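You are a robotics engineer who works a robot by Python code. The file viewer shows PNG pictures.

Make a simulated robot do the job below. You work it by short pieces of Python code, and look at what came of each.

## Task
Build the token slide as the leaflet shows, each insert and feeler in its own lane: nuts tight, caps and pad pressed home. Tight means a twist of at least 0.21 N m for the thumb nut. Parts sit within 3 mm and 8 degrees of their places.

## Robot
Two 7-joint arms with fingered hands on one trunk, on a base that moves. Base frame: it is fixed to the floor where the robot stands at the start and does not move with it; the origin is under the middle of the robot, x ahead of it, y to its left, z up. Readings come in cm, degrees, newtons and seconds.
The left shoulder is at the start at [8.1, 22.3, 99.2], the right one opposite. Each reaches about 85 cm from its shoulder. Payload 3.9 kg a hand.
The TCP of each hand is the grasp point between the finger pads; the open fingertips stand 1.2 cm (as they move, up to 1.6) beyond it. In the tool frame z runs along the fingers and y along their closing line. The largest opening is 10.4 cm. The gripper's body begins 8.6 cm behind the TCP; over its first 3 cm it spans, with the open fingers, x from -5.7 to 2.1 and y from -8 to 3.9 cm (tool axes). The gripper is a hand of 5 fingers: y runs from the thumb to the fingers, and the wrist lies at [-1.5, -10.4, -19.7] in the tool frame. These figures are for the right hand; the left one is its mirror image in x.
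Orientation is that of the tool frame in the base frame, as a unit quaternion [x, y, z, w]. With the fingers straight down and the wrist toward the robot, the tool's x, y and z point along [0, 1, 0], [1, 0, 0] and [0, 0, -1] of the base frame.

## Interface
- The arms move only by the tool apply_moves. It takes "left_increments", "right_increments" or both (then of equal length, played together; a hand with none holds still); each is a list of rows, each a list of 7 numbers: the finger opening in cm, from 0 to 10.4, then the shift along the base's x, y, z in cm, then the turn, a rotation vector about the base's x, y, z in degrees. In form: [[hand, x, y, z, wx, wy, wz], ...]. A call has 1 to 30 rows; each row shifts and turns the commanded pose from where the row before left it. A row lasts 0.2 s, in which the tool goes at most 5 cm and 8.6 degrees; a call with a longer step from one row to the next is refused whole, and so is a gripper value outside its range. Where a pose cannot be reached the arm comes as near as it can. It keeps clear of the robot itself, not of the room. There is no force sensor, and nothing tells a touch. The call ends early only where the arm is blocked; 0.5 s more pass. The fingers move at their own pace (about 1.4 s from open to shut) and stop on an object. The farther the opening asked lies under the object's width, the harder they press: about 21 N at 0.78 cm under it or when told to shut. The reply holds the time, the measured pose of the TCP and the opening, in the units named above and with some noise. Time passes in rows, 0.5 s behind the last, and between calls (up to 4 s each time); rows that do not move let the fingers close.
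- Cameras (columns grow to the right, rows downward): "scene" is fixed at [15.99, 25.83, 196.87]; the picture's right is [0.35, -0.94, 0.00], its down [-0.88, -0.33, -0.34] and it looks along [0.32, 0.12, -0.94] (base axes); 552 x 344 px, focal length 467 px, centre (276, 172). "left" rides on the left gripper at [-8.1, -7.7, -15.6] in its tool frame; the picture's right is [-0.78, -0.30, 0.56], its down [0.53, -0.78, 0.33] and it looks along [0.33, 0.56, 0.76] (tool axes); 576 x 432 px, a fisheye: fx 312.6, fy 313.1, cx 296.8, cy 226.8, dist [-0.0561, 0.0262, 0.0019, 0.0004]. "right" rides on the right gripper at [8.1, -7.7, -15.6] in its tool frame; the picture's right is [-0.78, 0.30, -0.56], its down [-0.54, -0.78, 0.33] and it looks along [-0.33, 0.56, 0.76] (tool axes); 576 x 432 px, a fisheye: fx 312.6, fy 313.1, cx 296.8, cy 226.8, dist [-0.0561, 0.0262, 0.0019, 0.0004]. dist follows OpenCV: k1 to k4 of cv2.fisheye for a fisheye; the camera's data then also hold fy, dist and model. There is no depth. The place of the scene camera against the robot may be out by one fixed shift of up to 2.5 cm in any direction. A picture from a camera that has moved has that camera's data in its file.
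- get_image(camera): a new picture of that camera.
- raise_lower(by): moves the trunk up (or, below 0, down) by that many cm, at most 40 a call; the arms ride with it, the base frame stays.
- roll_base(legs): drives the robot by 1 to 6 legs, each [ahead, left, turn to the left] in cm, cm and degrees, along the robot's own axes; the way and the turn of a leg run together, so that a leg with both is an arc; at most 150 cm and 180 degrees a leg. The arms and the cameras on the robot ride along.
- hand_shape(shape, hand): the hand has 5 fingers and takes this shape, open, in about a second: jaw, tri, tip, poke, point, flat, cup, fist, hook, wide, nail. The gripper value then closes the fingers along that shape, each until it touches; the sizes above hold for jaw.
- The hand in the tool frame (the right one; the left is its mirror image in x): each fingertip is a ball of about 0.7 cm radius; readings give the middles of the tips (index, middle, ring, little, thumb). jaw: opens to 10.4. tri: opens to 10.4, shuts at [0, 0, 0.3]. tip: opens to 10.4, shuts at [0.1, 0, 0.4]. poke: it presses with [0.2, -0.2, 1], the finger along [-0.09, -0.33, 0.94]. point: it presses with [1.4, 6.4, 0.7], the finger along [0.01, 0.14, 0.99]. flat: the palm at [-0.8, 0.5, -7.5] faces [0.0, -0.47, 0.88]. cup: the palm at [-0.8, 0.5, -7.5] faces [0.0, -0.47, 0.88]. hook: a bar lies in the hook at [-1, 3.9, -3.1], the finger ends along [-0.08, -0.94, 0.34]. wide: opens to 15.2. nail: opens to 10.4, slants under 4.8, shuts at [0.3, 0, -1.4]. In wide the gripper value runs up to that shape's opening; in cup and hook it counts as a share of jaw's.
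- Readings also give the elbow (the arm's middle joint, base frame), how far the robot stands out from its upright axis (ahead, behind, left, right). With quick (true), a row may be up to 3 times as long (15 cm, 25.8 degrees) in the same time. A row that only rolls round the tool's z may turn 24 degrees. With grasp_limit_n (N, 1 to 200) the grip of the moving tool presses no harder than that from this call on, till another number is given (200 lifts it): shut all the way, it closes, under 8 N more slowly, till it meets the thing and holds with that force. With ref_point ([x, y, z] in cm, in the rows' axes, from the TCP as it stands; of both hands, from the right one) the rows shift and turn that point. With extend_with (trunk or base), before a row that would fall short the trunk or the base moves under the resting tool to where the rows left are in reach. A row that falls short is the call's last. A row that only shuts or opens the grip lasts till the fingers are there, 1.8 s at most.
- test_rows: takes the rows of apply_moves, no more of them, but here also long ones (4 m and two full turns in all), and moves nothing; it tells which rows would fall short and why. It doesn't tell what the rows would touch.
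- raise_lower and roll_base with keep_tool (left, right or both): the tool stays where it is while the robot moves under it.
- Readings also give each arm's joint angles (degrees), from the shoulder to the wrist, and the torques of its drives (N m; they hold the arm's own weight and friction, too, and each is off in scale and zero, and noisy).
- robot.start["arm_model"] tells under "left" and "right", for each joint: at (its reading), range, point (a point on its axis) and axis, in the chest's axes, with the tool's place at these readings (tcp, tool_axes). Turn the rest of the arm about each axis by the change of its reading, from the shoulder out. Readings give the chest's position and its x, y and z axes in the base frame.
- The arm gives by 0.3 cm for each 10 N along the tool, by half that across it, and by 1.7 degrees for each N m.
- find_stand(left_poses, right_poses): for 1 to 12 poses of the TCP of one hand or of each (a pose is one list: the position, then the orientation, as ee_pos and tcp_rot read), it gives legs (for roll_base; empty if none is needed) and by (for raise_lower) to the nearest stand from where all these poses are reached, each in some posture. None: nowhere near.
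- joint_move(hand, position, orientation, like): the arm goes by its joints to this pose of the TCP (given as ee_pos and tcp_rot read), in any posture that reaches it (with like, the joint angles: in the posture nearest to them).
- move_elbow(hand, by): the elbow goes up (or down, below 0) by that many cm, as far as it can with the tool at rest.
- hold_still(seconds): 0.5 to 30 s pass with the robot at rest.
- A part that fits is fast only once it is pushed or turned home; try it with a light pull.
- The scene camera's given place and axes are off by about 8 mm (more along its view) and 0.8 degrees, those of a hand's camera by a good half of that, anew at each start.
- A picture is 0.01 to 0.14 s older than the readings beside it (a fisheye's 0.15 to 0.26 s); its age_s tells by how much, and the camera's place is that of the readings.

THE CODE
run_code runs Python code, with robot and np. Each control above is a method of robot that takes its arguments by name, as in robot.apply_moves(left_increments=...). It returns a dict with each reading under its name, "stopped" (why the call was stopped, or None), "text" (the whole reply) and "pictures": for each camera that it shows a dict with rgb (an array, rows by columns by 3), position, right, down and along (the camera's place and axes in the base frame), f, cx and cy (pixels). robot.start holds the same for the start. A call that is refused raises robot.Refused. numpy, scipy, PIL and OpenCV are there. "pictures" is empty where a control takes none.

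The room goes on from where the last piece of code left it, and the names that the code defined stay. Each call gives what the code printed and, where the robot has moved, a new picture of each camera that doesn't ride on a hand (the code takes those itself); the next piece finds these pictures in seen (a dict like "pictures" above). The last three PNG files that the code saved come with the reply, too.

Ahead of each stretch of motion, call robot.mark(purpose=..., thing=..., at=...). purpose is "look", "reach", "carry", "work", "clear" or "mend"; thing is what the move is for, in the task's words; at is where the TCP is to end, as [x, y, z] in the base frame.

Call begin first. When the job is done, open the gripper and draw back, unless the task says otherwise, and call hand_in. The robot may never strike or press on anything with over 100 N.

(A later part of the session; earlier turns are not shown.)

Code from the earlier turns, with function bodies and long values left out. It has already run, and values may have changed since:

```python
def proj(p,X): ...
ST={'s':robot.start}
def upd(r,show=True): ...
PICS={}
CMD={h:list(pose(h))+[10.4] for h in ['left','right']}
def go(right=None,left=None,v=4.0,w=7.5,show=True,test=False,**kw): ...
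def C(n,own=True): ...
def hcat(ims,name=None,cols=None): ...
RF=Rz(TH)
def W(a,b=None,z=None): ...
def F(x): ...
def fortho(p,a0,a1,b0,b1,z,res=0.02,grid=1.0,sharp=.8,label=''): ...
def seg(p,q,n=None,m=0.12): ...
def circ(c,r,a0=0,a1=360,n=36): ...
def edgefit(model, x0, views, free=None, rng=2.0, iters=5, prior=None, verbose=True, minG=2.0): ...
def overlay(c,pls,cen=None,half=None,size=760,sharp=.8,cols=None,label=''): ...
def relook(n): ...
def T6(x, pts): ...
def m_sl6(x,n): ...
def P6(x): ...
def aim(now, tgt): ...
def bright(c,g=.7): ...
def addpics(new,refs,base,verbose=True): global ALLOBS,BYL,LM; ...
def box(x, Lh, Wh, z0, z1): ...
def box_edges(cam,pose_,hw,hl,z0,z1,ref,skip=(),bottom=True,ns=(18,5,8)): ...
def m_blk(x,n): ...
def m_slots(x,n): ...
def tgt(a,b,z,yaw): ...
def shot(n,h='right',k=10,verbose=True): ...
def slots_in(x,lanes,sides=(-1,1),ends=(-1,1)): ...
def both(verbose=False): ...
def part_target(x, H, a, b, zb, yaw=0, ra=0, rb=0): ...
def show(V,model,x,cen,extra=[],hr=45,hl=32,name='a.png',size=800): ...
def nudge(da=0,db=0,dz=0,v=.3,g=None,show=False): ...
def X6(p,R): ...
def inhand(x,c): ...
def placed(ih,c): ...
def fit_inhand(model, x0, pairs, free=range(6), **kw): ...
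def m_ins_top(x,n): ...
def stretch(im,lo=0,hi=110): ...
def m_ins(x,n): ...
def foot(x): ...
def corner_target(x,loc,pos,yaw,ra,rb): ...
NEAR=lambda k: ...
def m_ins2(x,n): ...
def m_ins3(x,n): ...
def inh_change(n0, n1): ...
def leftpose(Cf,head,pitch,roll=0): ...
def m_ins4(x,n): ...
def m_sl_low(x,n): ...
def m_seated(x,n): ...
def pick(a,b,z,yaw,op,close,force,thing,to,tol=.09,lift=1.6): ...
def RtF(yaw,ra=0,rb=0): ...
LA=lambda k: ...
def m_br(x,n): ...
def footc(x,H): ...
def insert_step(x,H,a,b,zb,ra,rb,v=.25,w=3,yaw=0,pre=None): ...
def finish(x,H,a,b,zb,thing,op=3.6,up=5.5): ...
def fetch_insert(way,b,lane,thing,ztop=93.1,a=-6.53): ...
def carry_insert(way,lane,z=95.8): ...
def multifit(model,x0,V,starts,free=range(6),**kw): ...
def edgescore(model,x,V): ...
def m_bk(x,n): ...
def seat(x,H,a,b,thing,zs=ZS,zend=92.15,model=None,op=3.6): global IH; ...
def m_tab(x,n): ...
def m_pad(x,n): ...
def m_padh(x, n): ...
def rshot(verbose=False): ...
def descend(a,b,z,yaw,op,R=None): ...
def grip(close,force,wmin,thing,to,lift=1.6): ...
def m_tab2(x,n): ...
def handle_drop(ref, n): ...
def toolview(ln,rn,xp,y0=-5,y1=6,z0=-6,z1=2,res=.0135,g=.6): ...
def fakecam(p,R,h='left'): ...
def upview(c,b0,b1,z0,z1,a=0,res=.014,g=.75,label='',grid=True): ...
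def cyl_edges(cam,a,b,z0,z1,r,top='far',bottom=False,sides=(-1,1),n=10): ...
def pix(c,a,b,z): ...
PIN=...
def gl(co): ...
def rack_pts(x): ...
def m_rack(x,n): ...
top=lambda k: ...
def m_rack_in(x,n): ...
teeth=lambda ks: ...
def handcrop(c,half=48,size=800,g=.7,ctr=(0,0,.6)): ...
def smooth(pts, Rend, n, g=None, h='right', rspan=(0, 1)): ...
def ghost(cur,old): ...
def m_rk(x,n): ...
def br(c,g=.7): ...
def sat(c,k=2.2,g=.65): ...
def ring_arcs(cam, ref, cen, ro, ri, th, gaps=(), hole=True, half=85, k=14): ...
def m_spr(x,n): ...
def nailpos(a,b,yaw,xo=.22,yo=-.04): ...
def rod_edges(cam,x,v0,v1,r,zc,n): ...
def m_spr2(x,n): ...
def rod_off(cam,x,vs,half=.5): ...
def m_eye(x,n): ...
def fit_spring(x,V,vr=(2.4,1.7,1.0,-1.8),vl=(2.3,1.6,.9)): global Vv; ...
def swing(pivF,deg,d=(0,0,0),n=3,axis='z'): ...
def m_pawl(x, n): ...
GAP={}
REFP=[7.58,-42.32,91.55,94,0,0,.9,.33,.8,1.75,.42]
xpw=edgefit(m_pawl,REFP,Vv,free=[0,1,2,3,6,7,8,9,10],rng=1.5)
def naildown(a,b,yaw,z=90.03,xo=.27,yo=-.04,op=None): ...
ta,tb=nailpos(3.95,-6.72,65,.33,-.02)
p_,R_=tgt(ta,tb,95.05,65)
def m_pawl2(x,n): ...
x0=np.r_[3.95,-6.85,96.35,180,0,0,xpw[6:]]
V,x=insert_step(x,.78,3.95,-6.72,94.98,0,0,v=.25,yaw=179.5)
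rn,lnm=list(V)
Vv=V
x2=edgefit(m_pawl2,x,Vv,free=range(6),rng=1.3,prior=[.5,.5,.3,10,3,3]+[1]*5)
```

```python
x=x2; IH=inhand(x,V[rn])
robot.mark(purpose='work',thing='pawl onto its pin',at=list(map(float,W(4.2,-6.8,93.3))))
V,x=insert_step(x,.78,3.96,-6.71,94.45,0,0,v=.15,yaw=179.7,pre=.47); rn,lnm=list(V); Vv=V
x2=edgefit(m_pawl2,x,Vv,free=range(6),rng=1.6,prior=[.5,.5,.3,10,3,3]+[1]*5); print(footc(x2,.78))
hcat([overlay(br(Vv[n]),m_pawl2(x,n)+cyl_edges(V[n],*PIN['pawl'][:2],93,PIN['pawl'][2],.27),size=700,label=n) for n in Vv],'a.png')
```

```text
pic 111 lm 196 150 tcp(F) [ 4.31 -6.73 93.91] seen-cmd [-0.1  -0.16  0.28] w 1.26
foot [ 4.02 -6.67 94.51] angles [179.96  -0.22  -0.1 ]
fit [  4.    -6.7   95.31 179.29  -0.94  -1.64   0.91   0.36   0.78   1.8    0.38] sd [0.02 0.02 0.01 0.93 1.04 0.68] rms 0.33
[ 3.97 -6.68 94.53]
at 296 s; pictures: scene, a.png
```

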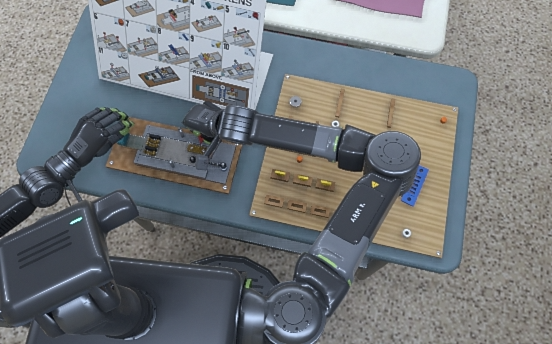

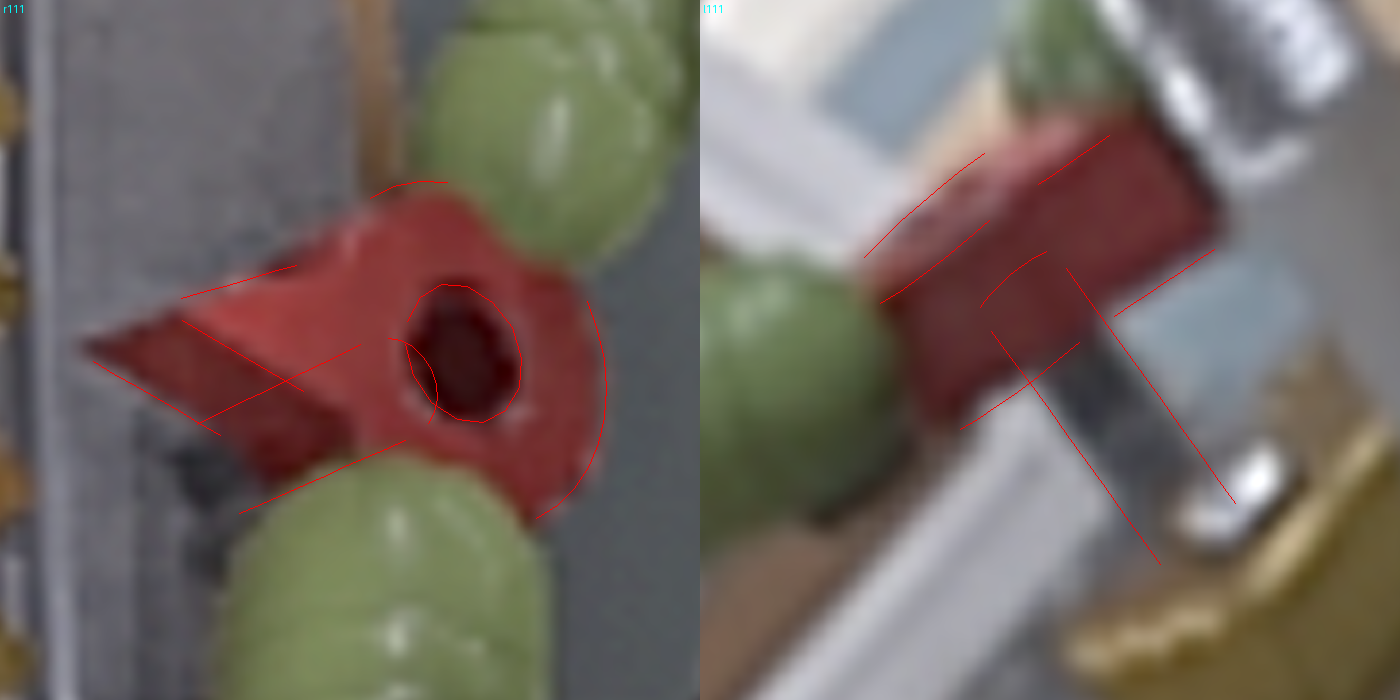

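```python
V,x=insert_step(x,.78,3.99,-6.70,93.35,0,0,v=.25,yaw=180.2); rn,lnm=list(V); Vv=V
hcat([overlay(br(Vv[n]),m_pawl2(x,n),size=700,half=35,label=n) for n in Vv],'a.png')
```

```text
pic 112 lm 186 151 tcp(F) [ 4.31 -6.72 92.69] seen-cmd [-0.07 -0.12  0.22] w 1.26
foot [ 4.03 -6.66 93.29] angles [179.99  -0.22  -0.06]
at 298 s; pictures: scene, a.png
```

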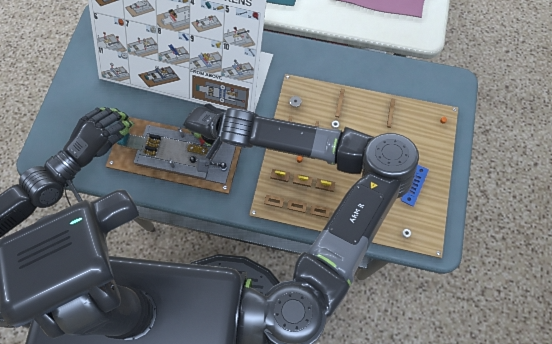

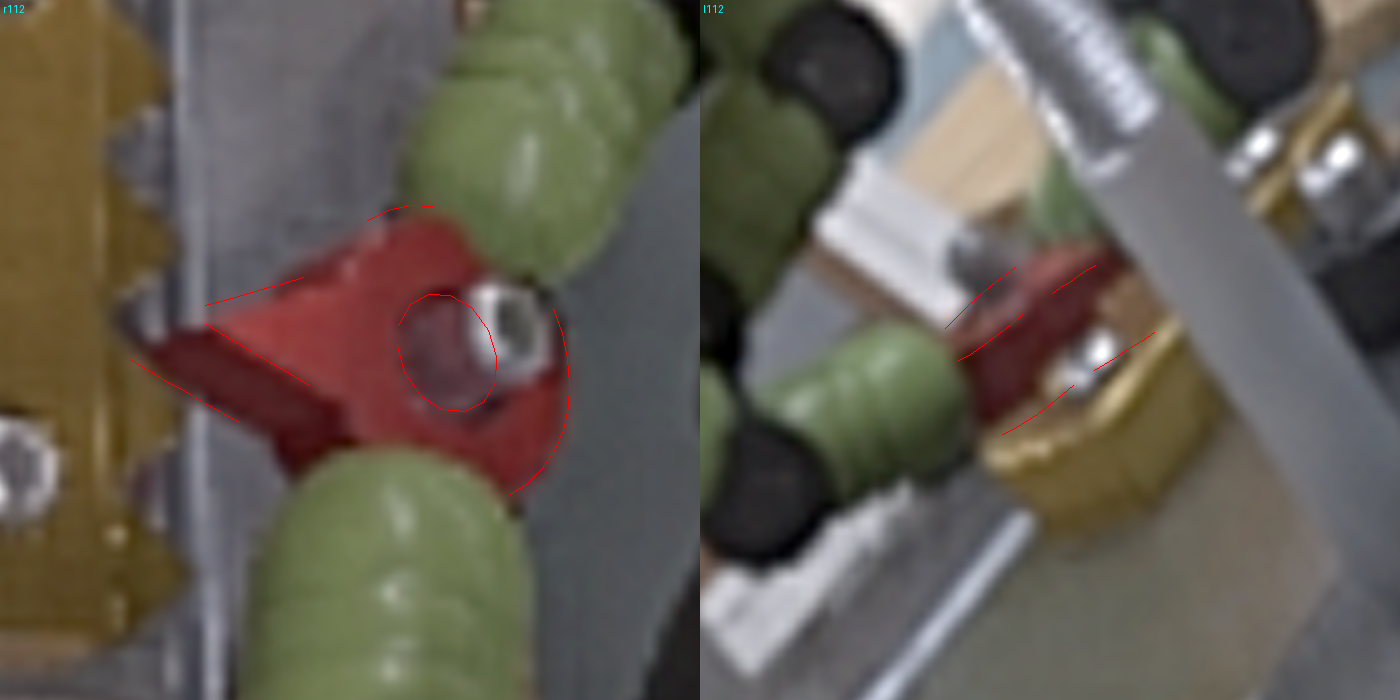

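```python
robot.mark(purpose='clear',thing='pawl',at=list(map(float,W(4.8,-10,98.5))))
p0=CMD['right'][0]+RF@[-.03,-.03,-.22]
go(right=[(p0,None,None),(None,None,1.9),(None,None,2.4),(None,None,2.7),(p0+[0,0,.4],None,2.7),(p0+[0,0,2],None,2.7),(p0+RF@[.5,-3,6],None,2.7,2.7)],show=False)
V=both(); rn,lnm=list(V)
hcat([upview(V[lnm],-12,-2,92,96.5,3.95,.0125,label=lnm),fortho(br(V[rn]),-3,6,-11,-2,93.75,res=.0125,label=rn)],'a.png')
for n in ['r4','r5','r6','r62','r63','r65','r66','r80','r81','r82','r95','r96','r106','r107','r84',rn]:
    c=C(n); print(n,[ (np.round(proj(c,W(*q))).astype(int).tolist(),round(np.linalg.norm(c['position']-W(*q)))) for q in [(5.6,-31,92),(22.7,-63,92)]])
hcat([fortho(C(n),3,8,-33.5,-28,92.0,res=.0125,label=n) for n in ['r80','r82','r106','r107']]+[fortho(C(n),20,25,-66,-60.5,92.0,res=.0125,label=n) for n in ['r62','r63','r65','r106']],'b.png',4)
```

```text
pic 113 lm 237 162 tcp(F) [ 4.75 -9.8  98.47] seen-cmd [-0.1  -0.18  0.22] w 2.76
r4 [([134, 213], 33), ([381, 239], 50)]
r5 [([-14, 276], 33), ([312, 302], 38)]
r6 [([1, 401], 23), ([404, 372], 36)]
r62 [([-154, 251], 31), ([293, 334], 25)]
r63 [([-206, 231], 28), ([327, 331], 21)]
r65 [([-96, 229], 26), ([353, 327], 28)]
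r66 [([-123, 200], 24), ([385, 324], 26)]
r80 [([263, 209], 25), ([245, 628], 33)]
r81 [([286, 191], 22), ([275, 657], 31)]
r82 [([272, 200], 23), ([262, 643], 32)]
r95 [([-47, 54], 29), ([361, 245], 25)]
r96 [([-53, 23], 28), ([380, 234], 24)]
r106 [([91, 291], 16), ([421, 170], 40)]
r107 [([91, 286], 14), ([435, 163], 39)]
r84 [([429, 402], 39), ([513, 389], 73)]
r113 [([270, 538], 29), ([397, 653], 60)]
at 301 s; pictures: scene, a.png, b.png
```

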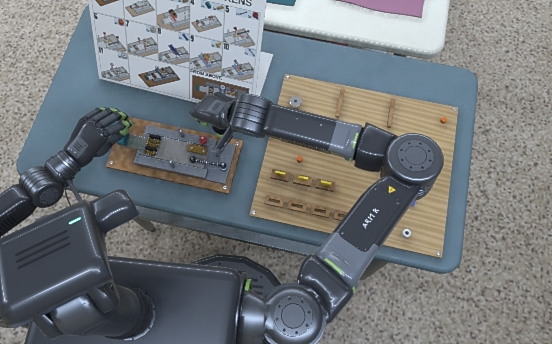

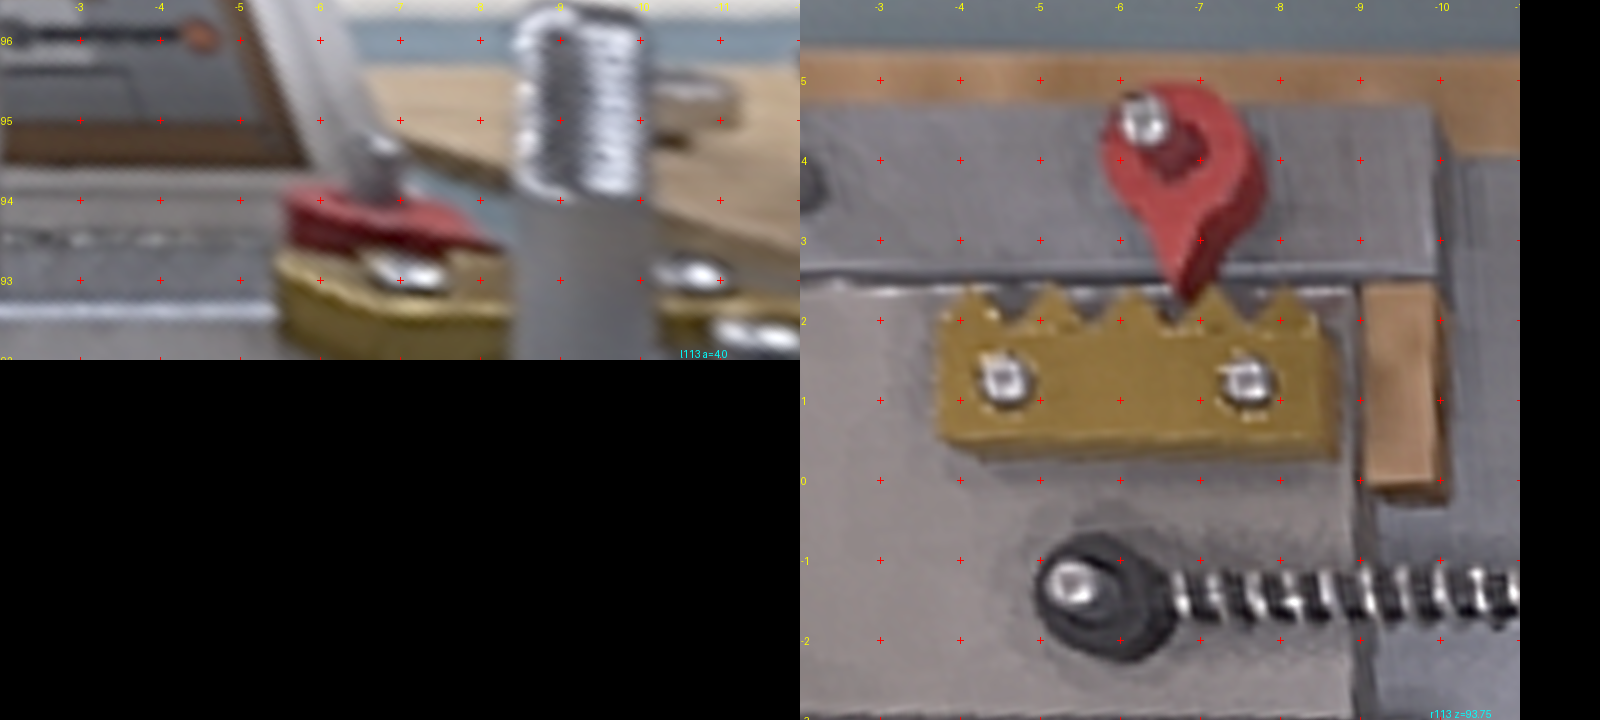

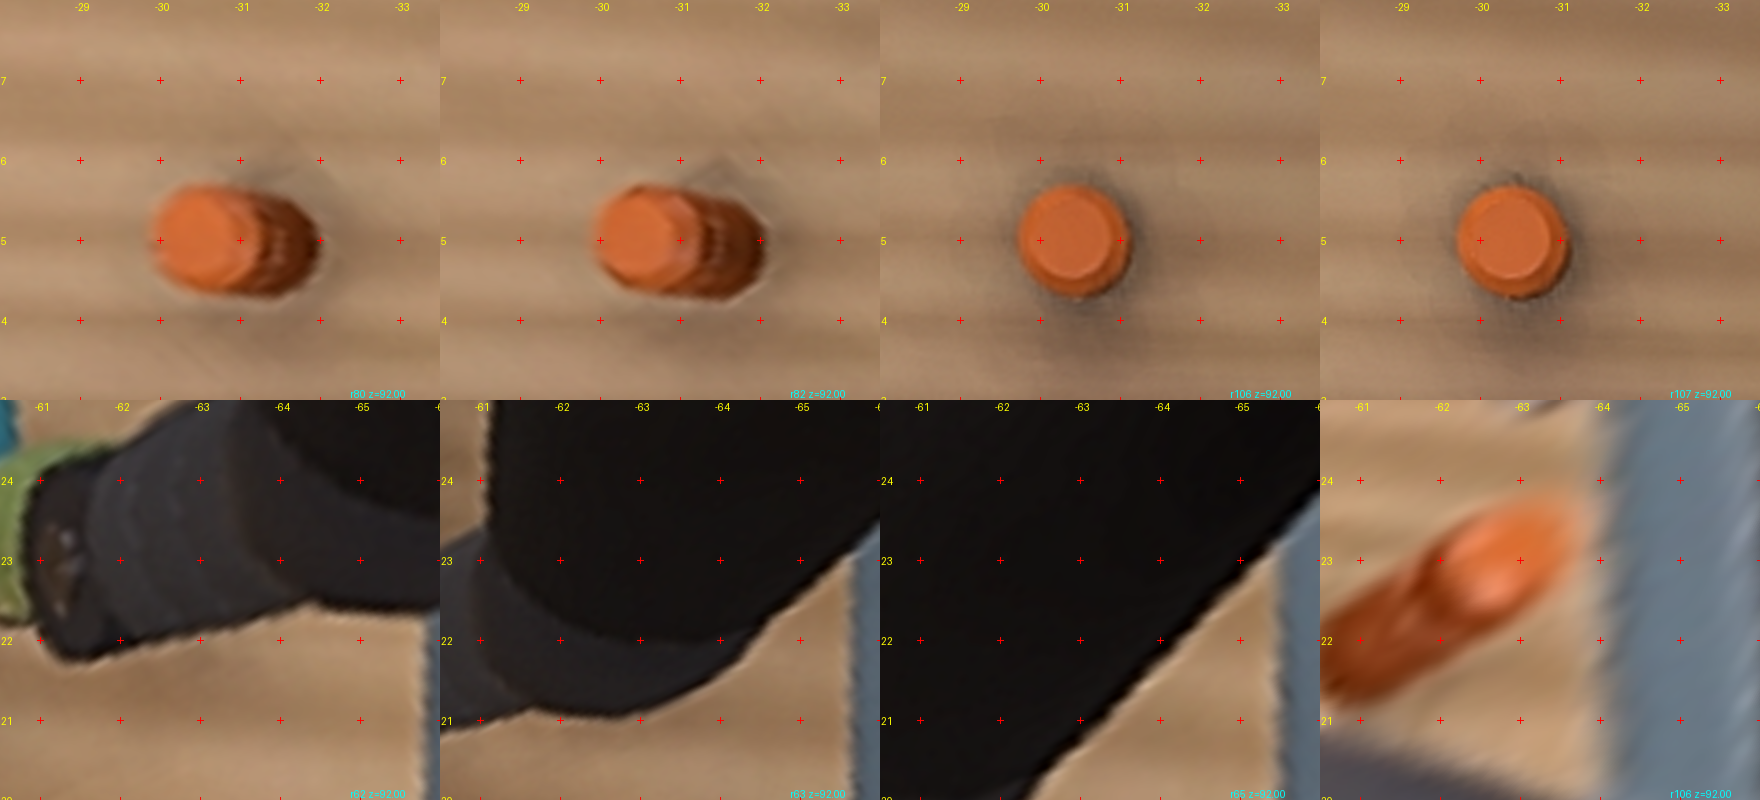

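```python
def m_cap(x,n):
    ro,rt,H,ch=x[6:10]; L=[]
    cl=(F(Vv[n]['position'])-np.array(REFP[:3])); ang=np.degrees(np.arctan2(-cl[1],-cl[0]))-REFP[3]; gaps=GAP.get(n,[]); el=np.degrees(np.arctan2(cl[2],np.hypot(cl[0],cl[1])))
    def arc(z,r,a0,a1,k=14):
        t=np.linspace(a0,a1,k); ok=np.ones(k,bool)
        for g,h in gaps: ok&=np.abs((t-g+180)%360-180)>h
        return [circ((0,0,z),r,t[q[0]],t[q[-1]],len(q)) for q in np.split(np.arange(k),np.where(np.diff(ok.astype(int))!=0)[0]+1) if ok[q[0]] and len(q)>=3]
    L+=arc(-H,ro,ang+100,ang+260)
    if el>55: L+=arc(-ch,ro,ang-85,ang+85)+[circ((0,0,0),rt,0,340,16)]
    else: L+=[circ((0,0,0),rt,ang-60,ang+60,8)]
    if el<65:
        for s in (-1,1):
            if all(abs((ang+90*s-g+180)%360-180)>h for g,h in gaps):
                q=ro*np.array([np.cos(np.radians(ang+90*s)),np.sin(np.radians(ang+90*s))]); L.append(seg((q[0],q[1],-ch),(q[0],q[1],-H),7,.1))
    return [T6(x,e) for e in L]
GAP={}; Vv={n:C(n) for n in ['r80','r82','r106','r107']}
REFP=[5.02,-30.4,92.2,0,0,0,.68,.48,1.44,.22]
xc=edgefit(m_cap,REFP,Vv,free=[0,1,2,6,7,8,9],rng=1.5)
ims=[overlay(Vv[n],m_cap(xc,n),size=350,label=n) for n in Vv]
robot.mark(purpose='reach',thing='cap',at=list(map(float,W(xc[0],xc[1],92.05))))
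r=robot.hand_shape(shape='tip',hand='right'); upd(r,False); CMD['right'][2]=10.4
p_,R_=tgt(xc[0],xc[1],94.6,66)
go(right=smooth([W(5,-21,99),p_+RF@[0,1.3,2.2],p_],R_,9,g=2.4))
c=rshot(); n=list(PICS)[-1]; print(ST['s']['right_fingertips']); Vv={n:c}
hcat(ims+[overlay(c,m_cap(xc,n),size=350,half=40,label=n)],'a.png')
```

```text
fit [  5.05 -30.35  91.94   0.     0.     0.     0.7    0.52   1.27   0.35] sd [0.01 0.01 0.03 0.01 0.01 0.03 0.07] rms 0.27
right t 304.9 pos [55.8  35.72 94.67] err [-0.05  0.05  0.29] roterr [ 0.39  0.06 -0.25] w 2.55 q [ 84.  69. -97. 117.  90. -43. -14.] elb [ 40.  -1. 120.]
r114 lm 275 tcp [  4.98 -30.21  94.73] seen-cmd [-0.17 -0.04  0.35] w 2.55
[[0.04, 1.89, 0.38], [-0.93, -0.27, -4.73], [-2.53, -0.68, -5.47], [-3.63, -0.76, -6.14], [0.01, -2.03, 0.29]]
at 305 s; pictures: scene, a.png
```

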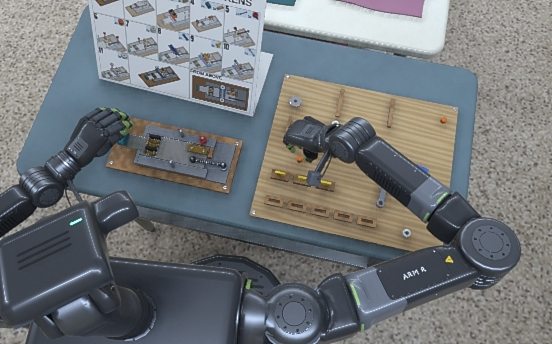

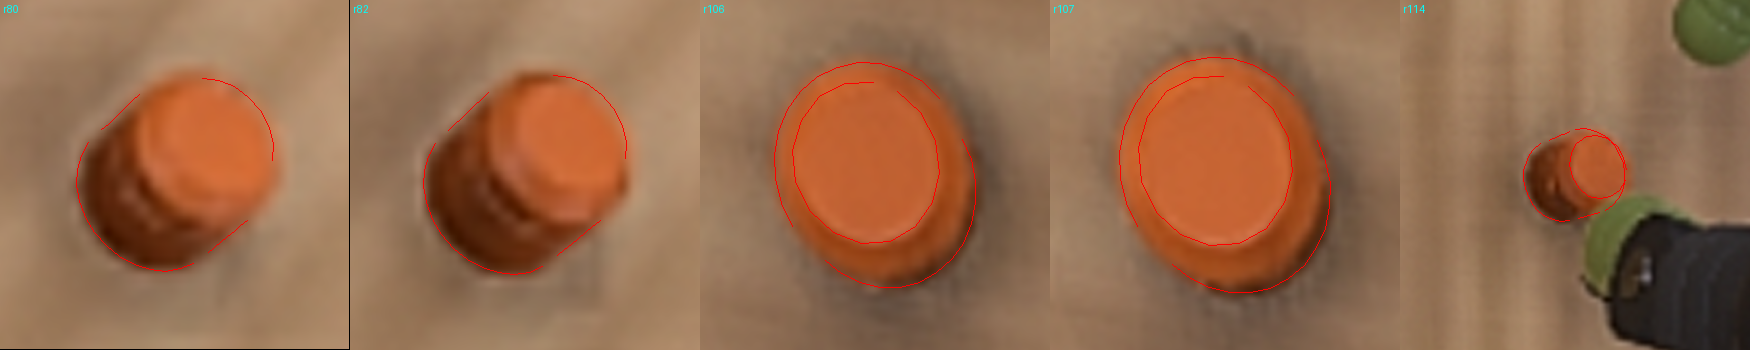

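```python
ta,tb=nailpos(xc[0],xc[1],66,.03,-.05)
c=descend(ta,tb,91.9,66,2.4); n=list(PICS)[-1]; print(ST['s']['right_fingertips']); Vv={n:c}
hcat([overlay(c,m_cap(xc,n),size=700,half=45,label=n),fortho(c,2,8,-33.5,-27.5,91.65,res=.009,label=n)],'a.png')
```

```text
r115 lm 223 tcp [  5.15 -30.36  92.04] seen-cmd [-0.11 -0.08  0.49] w 2.62
 off [ 0.06 -0.04  0.14]
[[0.01, 1.9, 0.38], [-0.93, -0.27, -4.73], [-2.53, -0.68, -5.47], [-3.63, -0.76, -6.14], [0.01, -2.03, 0.29]]
at 307 s; pictures: scene, a.png
```

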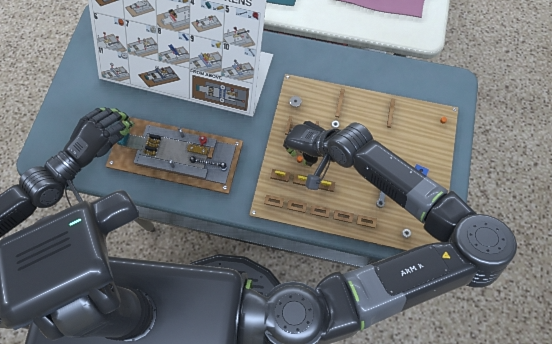

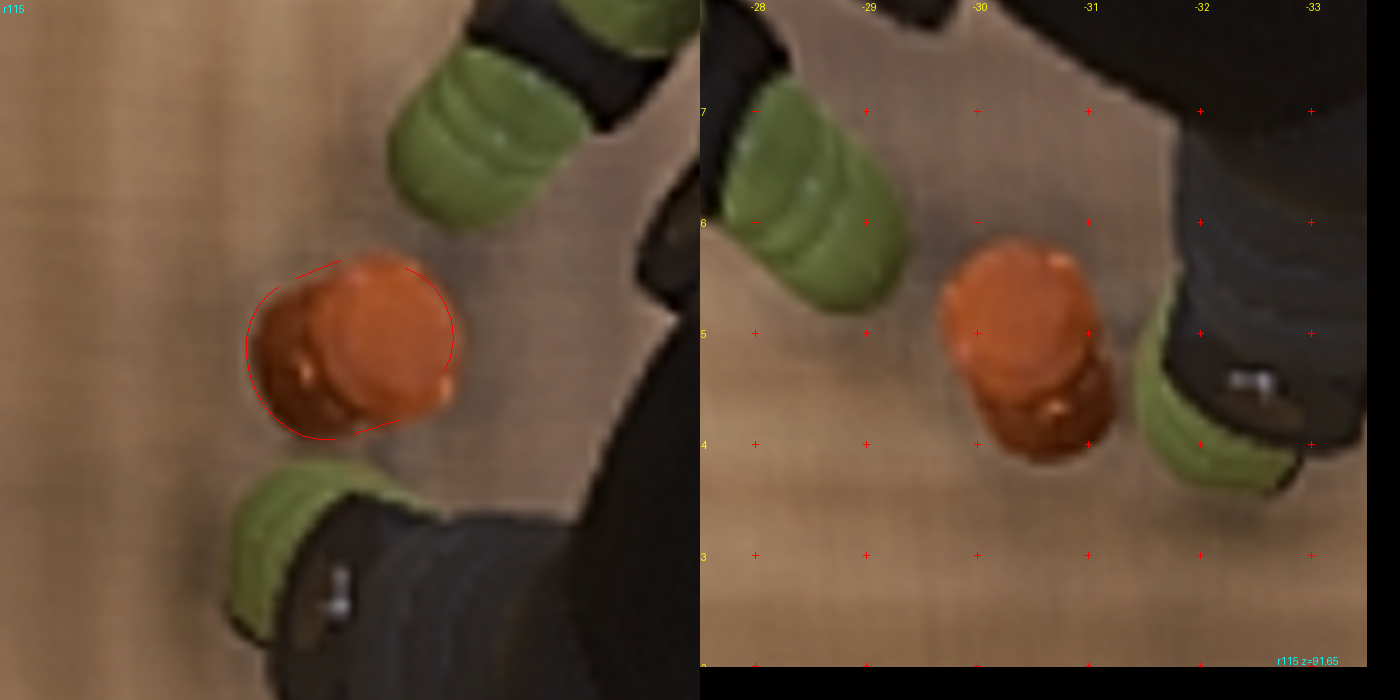

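```python
go(right=[(CMD['right'][0]+RF@[-.04,.02,-.08],None,0.0),(None,None,0.0)],grasp_limit_n=8,show=False); print('closed',ST['s']['right_grip_width'],ST['s']['right_fingertips'])
robot.mark(purpose='carry',thing='cap for the pawl pin',at=list(map(float,W(3.97,-6.7,95.1))))
nudge(0,0,1.6,v=.8)
c=rshot(); n=list(PICS)[-1]; print(ST['s']['right_fingertips'])
xx=xc.copy(); xx[2]+=1.4; Vv={n:c}
hcat([overlay(c,m_cap(xx,n),size=700,half=45,label=n),handcrop(c,45,700)],'a.png')
```

```text
closed 1.9 [[0.08, 1.15, 0.18], [-0.86, -0.38, -5.64], [-2.55, -0.6, -6.36], [-3.64, -0.68, -6.97], [-0.1, -1.21, 0.23]]
r116 lm 253 tcp [  5.09 -30.38  93.38] seen-cmd [-0.14 -0.12  0.32] w 1.42
[[0.11, 1.32, 0.26], [-0.82, -0.3, -5.6], [-2.51, -0.41, -6.31], [-3.66, -0.73, -6.78], [0.08, -1.26, 0.31]]
at 309 s; pictures: scene, a.png
```

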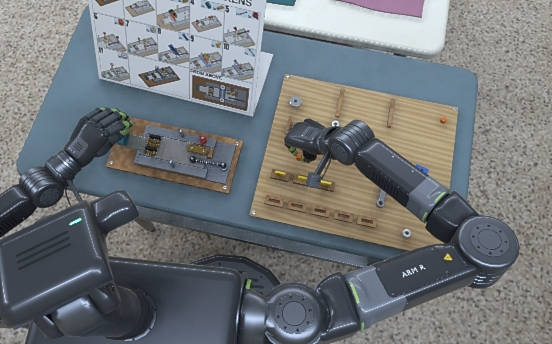

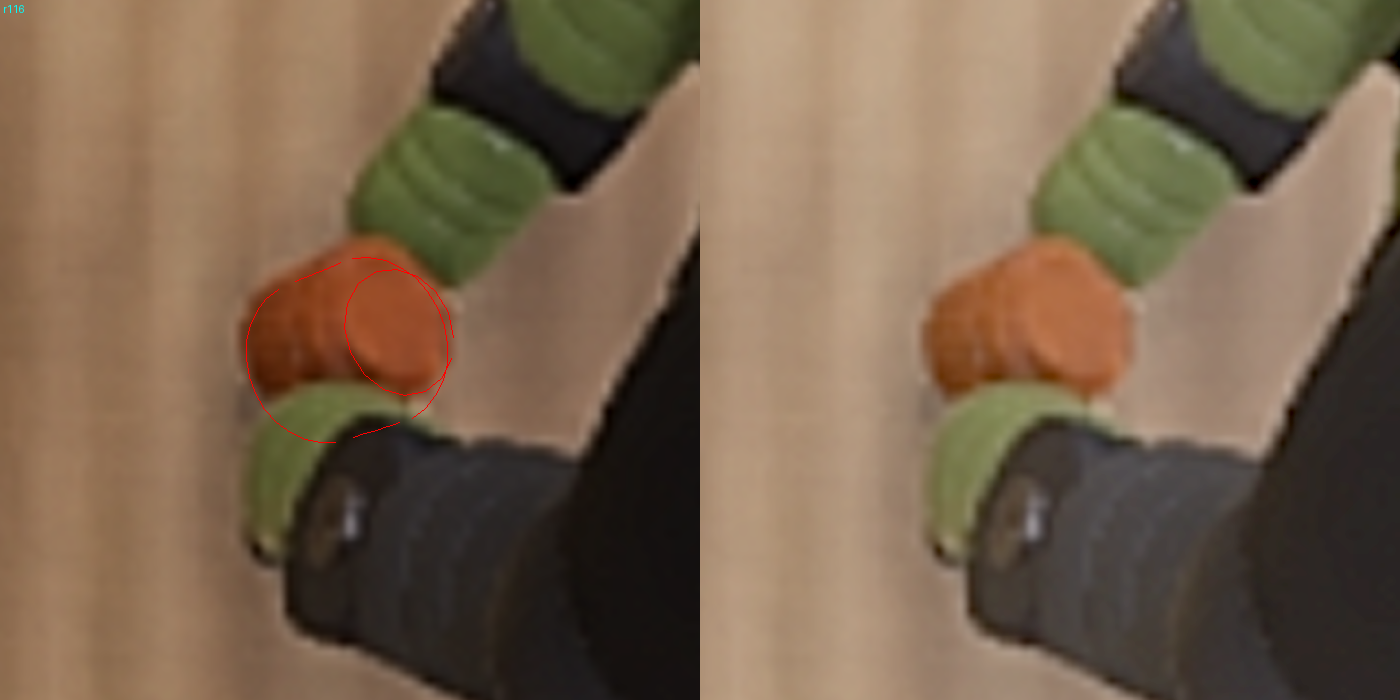

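```python
ta,tb=nailpos(3.95,-6.72,66,.1,.03)
p_,R_=tgt(ta,tb,96.8,66)
go(right=smooth([CMD['right'][0]+RF@[-.1,2,3],W(4.5,-18,98.5),p_+RF@[.1,-2.5,1.3],p_],R_,14))
V=both(); rn,lnm=list(V); print(ST['s']['right_fingertips'])
hcat([upview(V[lnm],-11,-3,92.5,98.5,3.95,.01,label=lnm),handcrop(V[rn],45)],'a.png')
```

```text
right t 313.4 pos [51.61 58.87 96.72] err [-0.06  0.05  0.24] roterr [ 0.3   0.06 -0.22] w 1.42 q [ 88.  30. -97. 110.  68. -50.  29.] elb [ 51.  18. 120.]
pic 117 lm 215 150 tcp(F) [ 4.04 -6.8  96.78] seen-cmd [-0.13 -0.13  0.3 ] w 1.42
[[0.11, 1.32, 0.26], [-0.75, -0.26, -5.55], [-2.46, -0.63, -6.23], [-3.66, -0.73, -6.78], [0.06, -1.25, 0.18]]
at 314 s; pictures: scene, a.png
```

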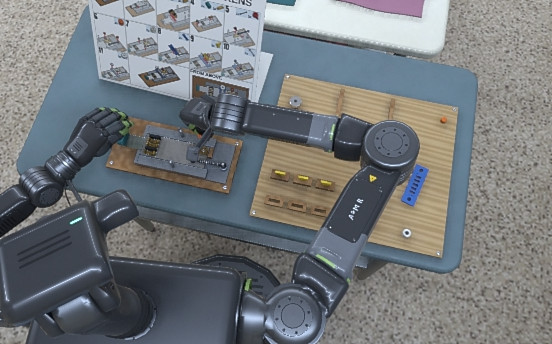

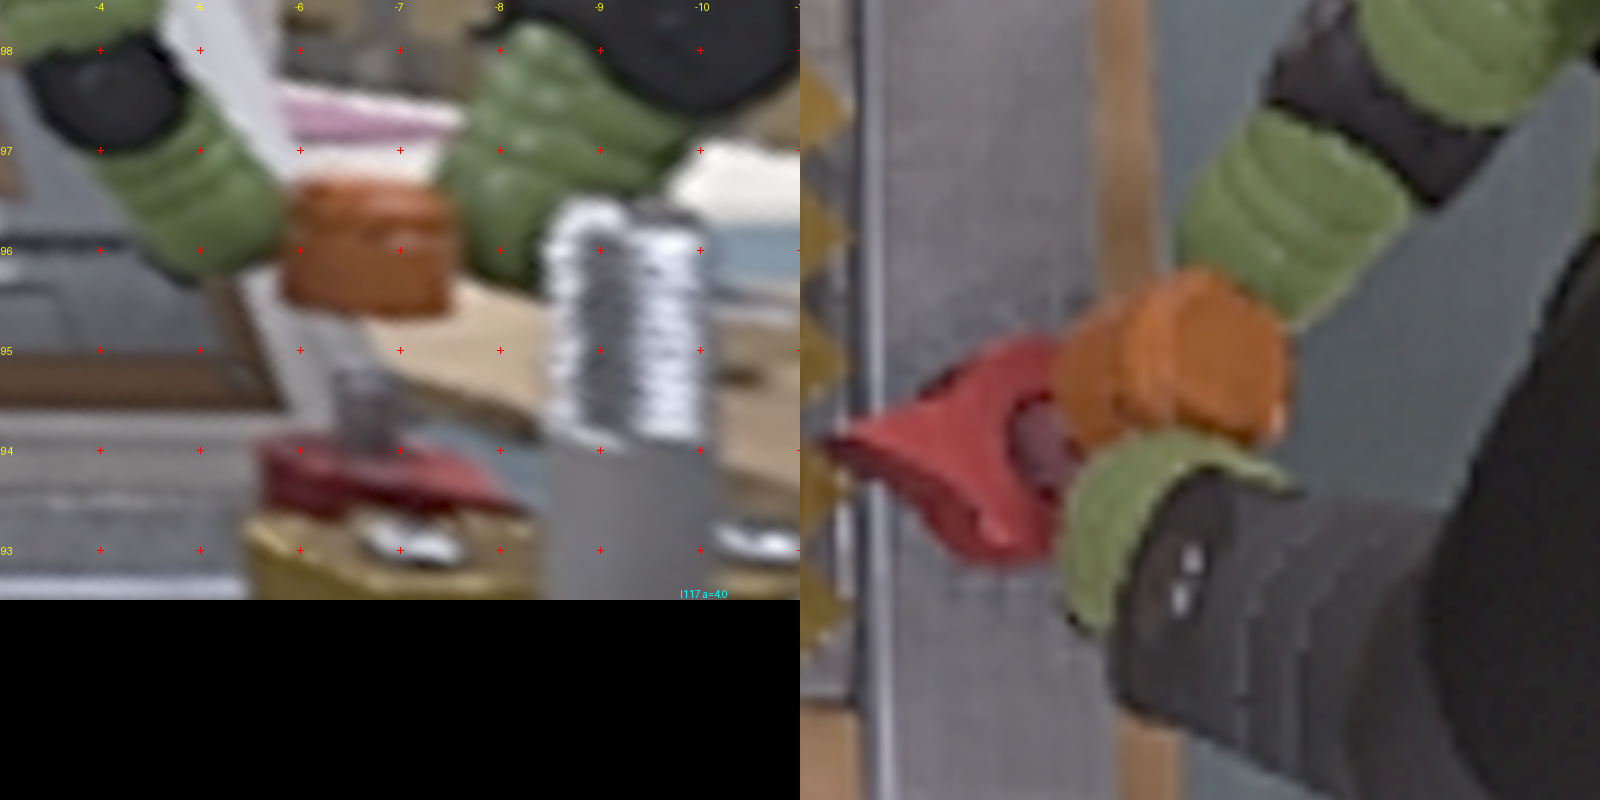

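```python
def m_cap2(x,n):
    ro,rt,H,ch=x[6:10]; cl=(F(Vv[n]['position'])-np.array(REFP[:3])); ang=np.degrees(np.arctan2(-cl[1],-cl[0]))
    pt=lambda t,r,z:(r*np.cos(np.radians(t)),r*np.sin(np.radians(t)),z)
    if n[0]=='l':
        L=[circ((0,0,-H),ro,ang+115,ang+245,12),circ((0,0,0),rt,ang-55,ang+55,8)]+[seg(pt(ang+90*s,ro,-.65),pt(ang+90*s,ro,-H),5,.06) for s in SIDES]
    else:
        L=[circ((0,0,-H),ro,ang+100,ang+185,10),circ((0,0,-ch),ro,ang-75,ang-10,7),circ((0,0,0),rt,ang+100,ang+260,12),seg(pt(ang+90,ro,-ch),pt(ang+90,ro,-H),6,.1)]
    return [T6(x,e) for e in L]
Vv=V; SIDES=(-1,1)
REFP=[3.95,-6.7,96.65,0,0,0,.69,.52,1.22,.2]
x=multifit(m_cap2,REFP,Vv,[np.array([da,db,0,0,0,0]) for da in (-.1,0,.1) for db in (-.1,0,.1)],free=[0,1,2,4,5],rng=2.0,prior=[.5,.5,.3,10,5,5]+[1]*4)
x=edgefit(m_cap2,x,Vv,free=[0,1,2,4,5],rng=1.2,prior=[.5,.5,.3,10,5,5]+[1]*4)
hcat([overlay(br(Vv[n]),m_cap2(x,n)+cyl_edges(V[n],*PIN['pawl'][:2],93.8,PIN['pawl'][2],.27),size=800,half=25,label=n) for n in Vv],'a.png'); print(footc(x,1.22))
```

```text
best 0.57 [ 4.   -6.59 96.64  0.   -2.54  4.01]
fit [ 4.   -6.58 96.64  0.   -2.71  4.38  0.69  0.52  1.22  0.2 ] sd [0.02 0.01 0.01 1.06 1.14] rms 0.24
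[ 3.91 -6.64 95.43]
at 314 s; pictures: a.png
```

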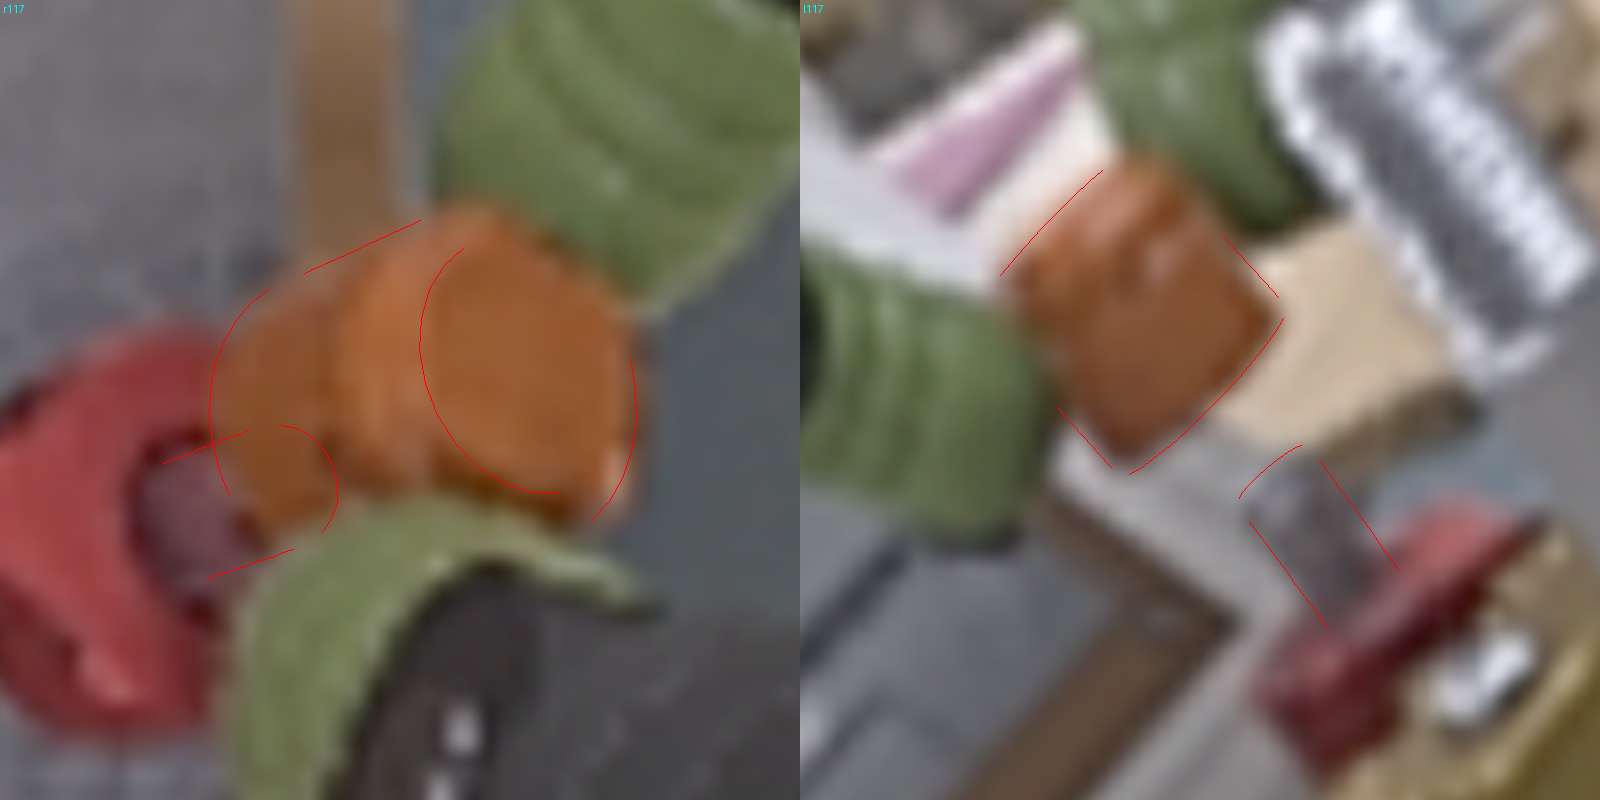

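```python
IH=inhand(x,V[rn])
V,x=insert_step(x,1.22,3.96,-6.71,94.97,0,0,v=.15); rn,lnm=list(V); Vv=V; REFP[2]=96.2
x2=edgefit(m_cap2,x,Vv,free=[0,1,2,4,5],rng=1.3,prior=[.5,.5,.3,10,3,3]+[1]*4); print(footc(x2,1.22))
hcat([overlay(br(Vv[n]),m_cap2(x2,n)+cyl_edges(V[n],*PIN['pawl'][:2],93.8,PIN['pawl'][2],.27),size=700,half=25,label=n) for n in Vv],'a.png')
```

```text
pic 118 lm 216 150 tcp(F) [ 3.97 -6.99 96.26] seen-cmd [-0.14 -0.18  0.24] w 1.42
foot [ 3.95 -6.77 94.91] angles [-0.13 -0.35 -0.17]
fit [ 3.89 -6.78 96.18 -0.13 -3.3  -2.44  0.69  0.52  1.22  0.2 ] sd [0.02 0.01 0.01 1.33 1.31] rms 0.31
[ 3.94 -6.85 94.97]
at 315 s; pictures: scene, a.png
```

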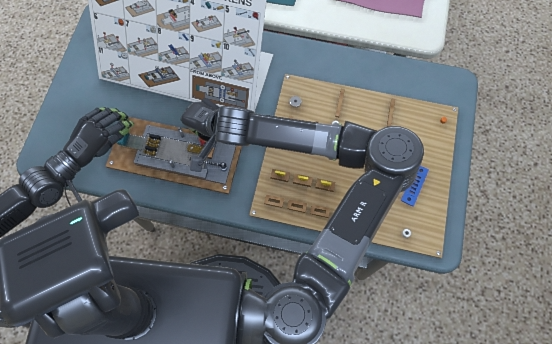

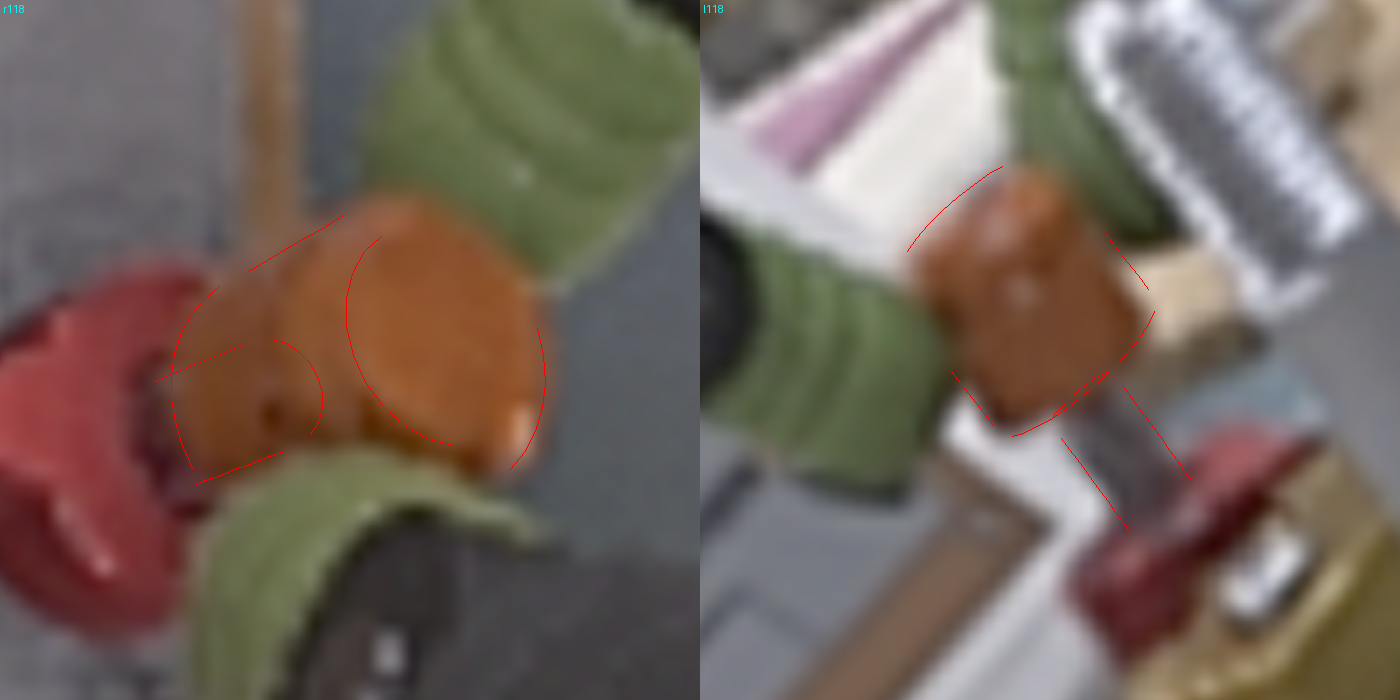

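```python
x=(x+x2)/2; x[1]-=.01; IH=inhand(x,V[rn])
robot.mark(purpose='work',thing='cap onto the pawl pin',at=list(map(float,W(3.97,-6.85,95.1))))
V,x=insert_step(x,1.22,3.95,-6.72,94.45,0,0,v=.15,pre=.45); rn,lnm=list(V); Vv=V; REFP[2]=95.7
x2=edgefit(m_cap2,x,Vv,free=[0,1,2,4,5],rng=1.5,prior=[.5,.5,.3,10,3,3]+[1]*4); print(footc(x2,1.22))
hcat([overlay(br(Vv[n]),m_cap2(x,n)+cyl_edges(V[n],*PIN['pawl'][:2],93.8,PIN['pawl'][2],.27),size=700,half=25,label=n) for n in Vv],'a.png')
```

```text
pic 119 lm 202 151 tcp(F) [ 4.   -6.94 95.75] seen-cmd [-0.15 -0.2   0.22] w 1.42
foot [ 3.94 -6.72 94.44] angles [ 0.3   0.4  -0.01]
fit [ 3.96 -6.74 95.63  0.3   1.8   1.05  0.69  0.52  1.22  0.2 ] sd [0.02 0.02 0.02 1.51 1.37] rms 0.36
[ 3.93 -6.7  94.41]
at 317 s; pictures: scene, a.png
```

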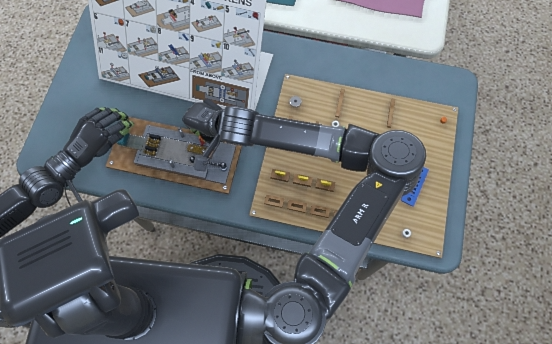

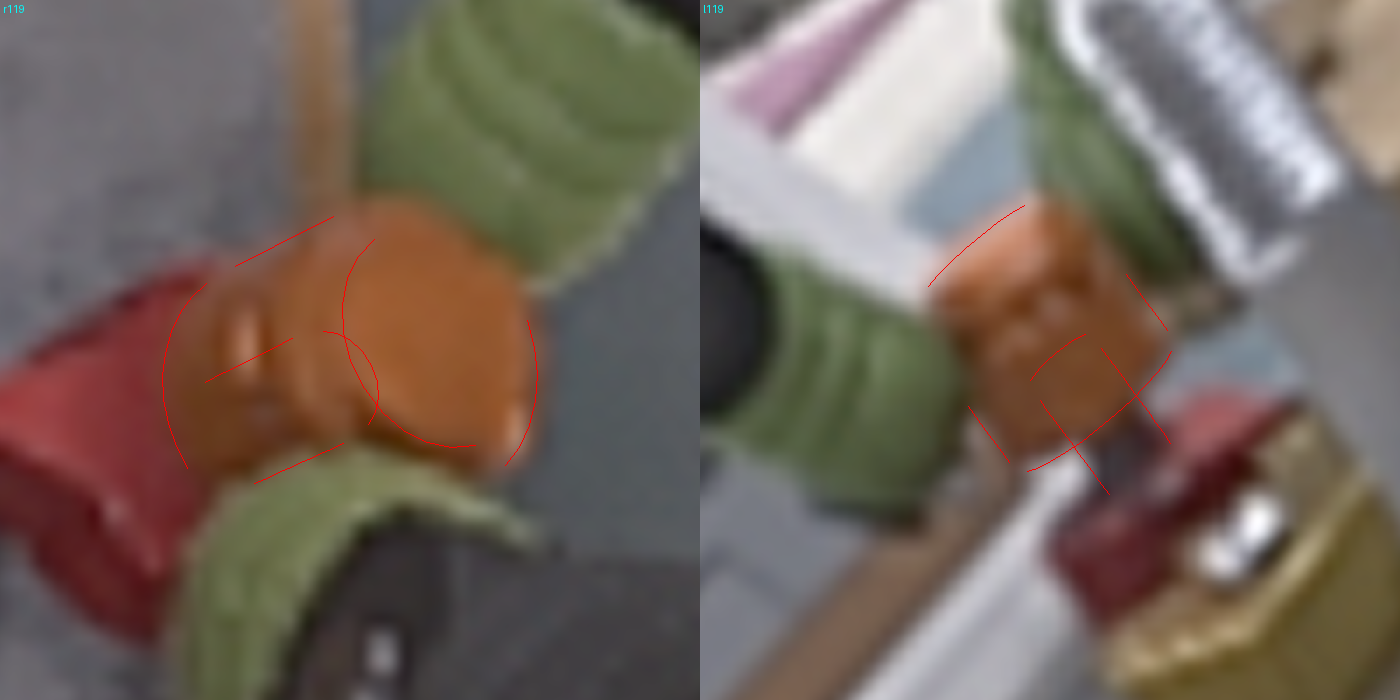

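```python
t6=part_target(x,1.22,3.95,-6.72,93.6,0,0,0); p_,R_=aim(x,t6)
go(right=[(p_+[0,0,.4],R_,None,.25),(p_,R_,None,.1)],grasp_limit_n=14,show=False)
V=both(); rn,lnm=list(V); Vv=V; x=np.r_[placed(IH,V[rn]),x[6:]]; print(footc(x,1.22),ST['s']['right_fingertips'],ST['s']['right_joint torques'],PICS['r119']['st']['right_joint torques']); REFP[2]=95.1
hcat([overlay(br(Vv[n]),m_cap2(x,n),size=700,half=25,label=n) for n in Vv],'a.png')
```

```text
pic 120 lm 198 150 tcp(F) [ 4.1  -6.95 95.02] seen-cmd [-0.05 -0.22  0.33] w 1.23
[ 4.05 -6.74 93.7 ] [[0.23, 1.11, 0.28], [-0.79, -0.37, -5.9], [-2.47, -0.41, -6.5], [-3.67, -0.52, -7.08], [-0.04, -0.98, 0.15]] [13.11, -1.81, 7.13, 2.39, 0.15, 0.87, 0.08] [14.67, -0.65, 8.23, 1.63, -0.29, 0.73, 0.0]
at 319 s; pictures: scene, a.png
```

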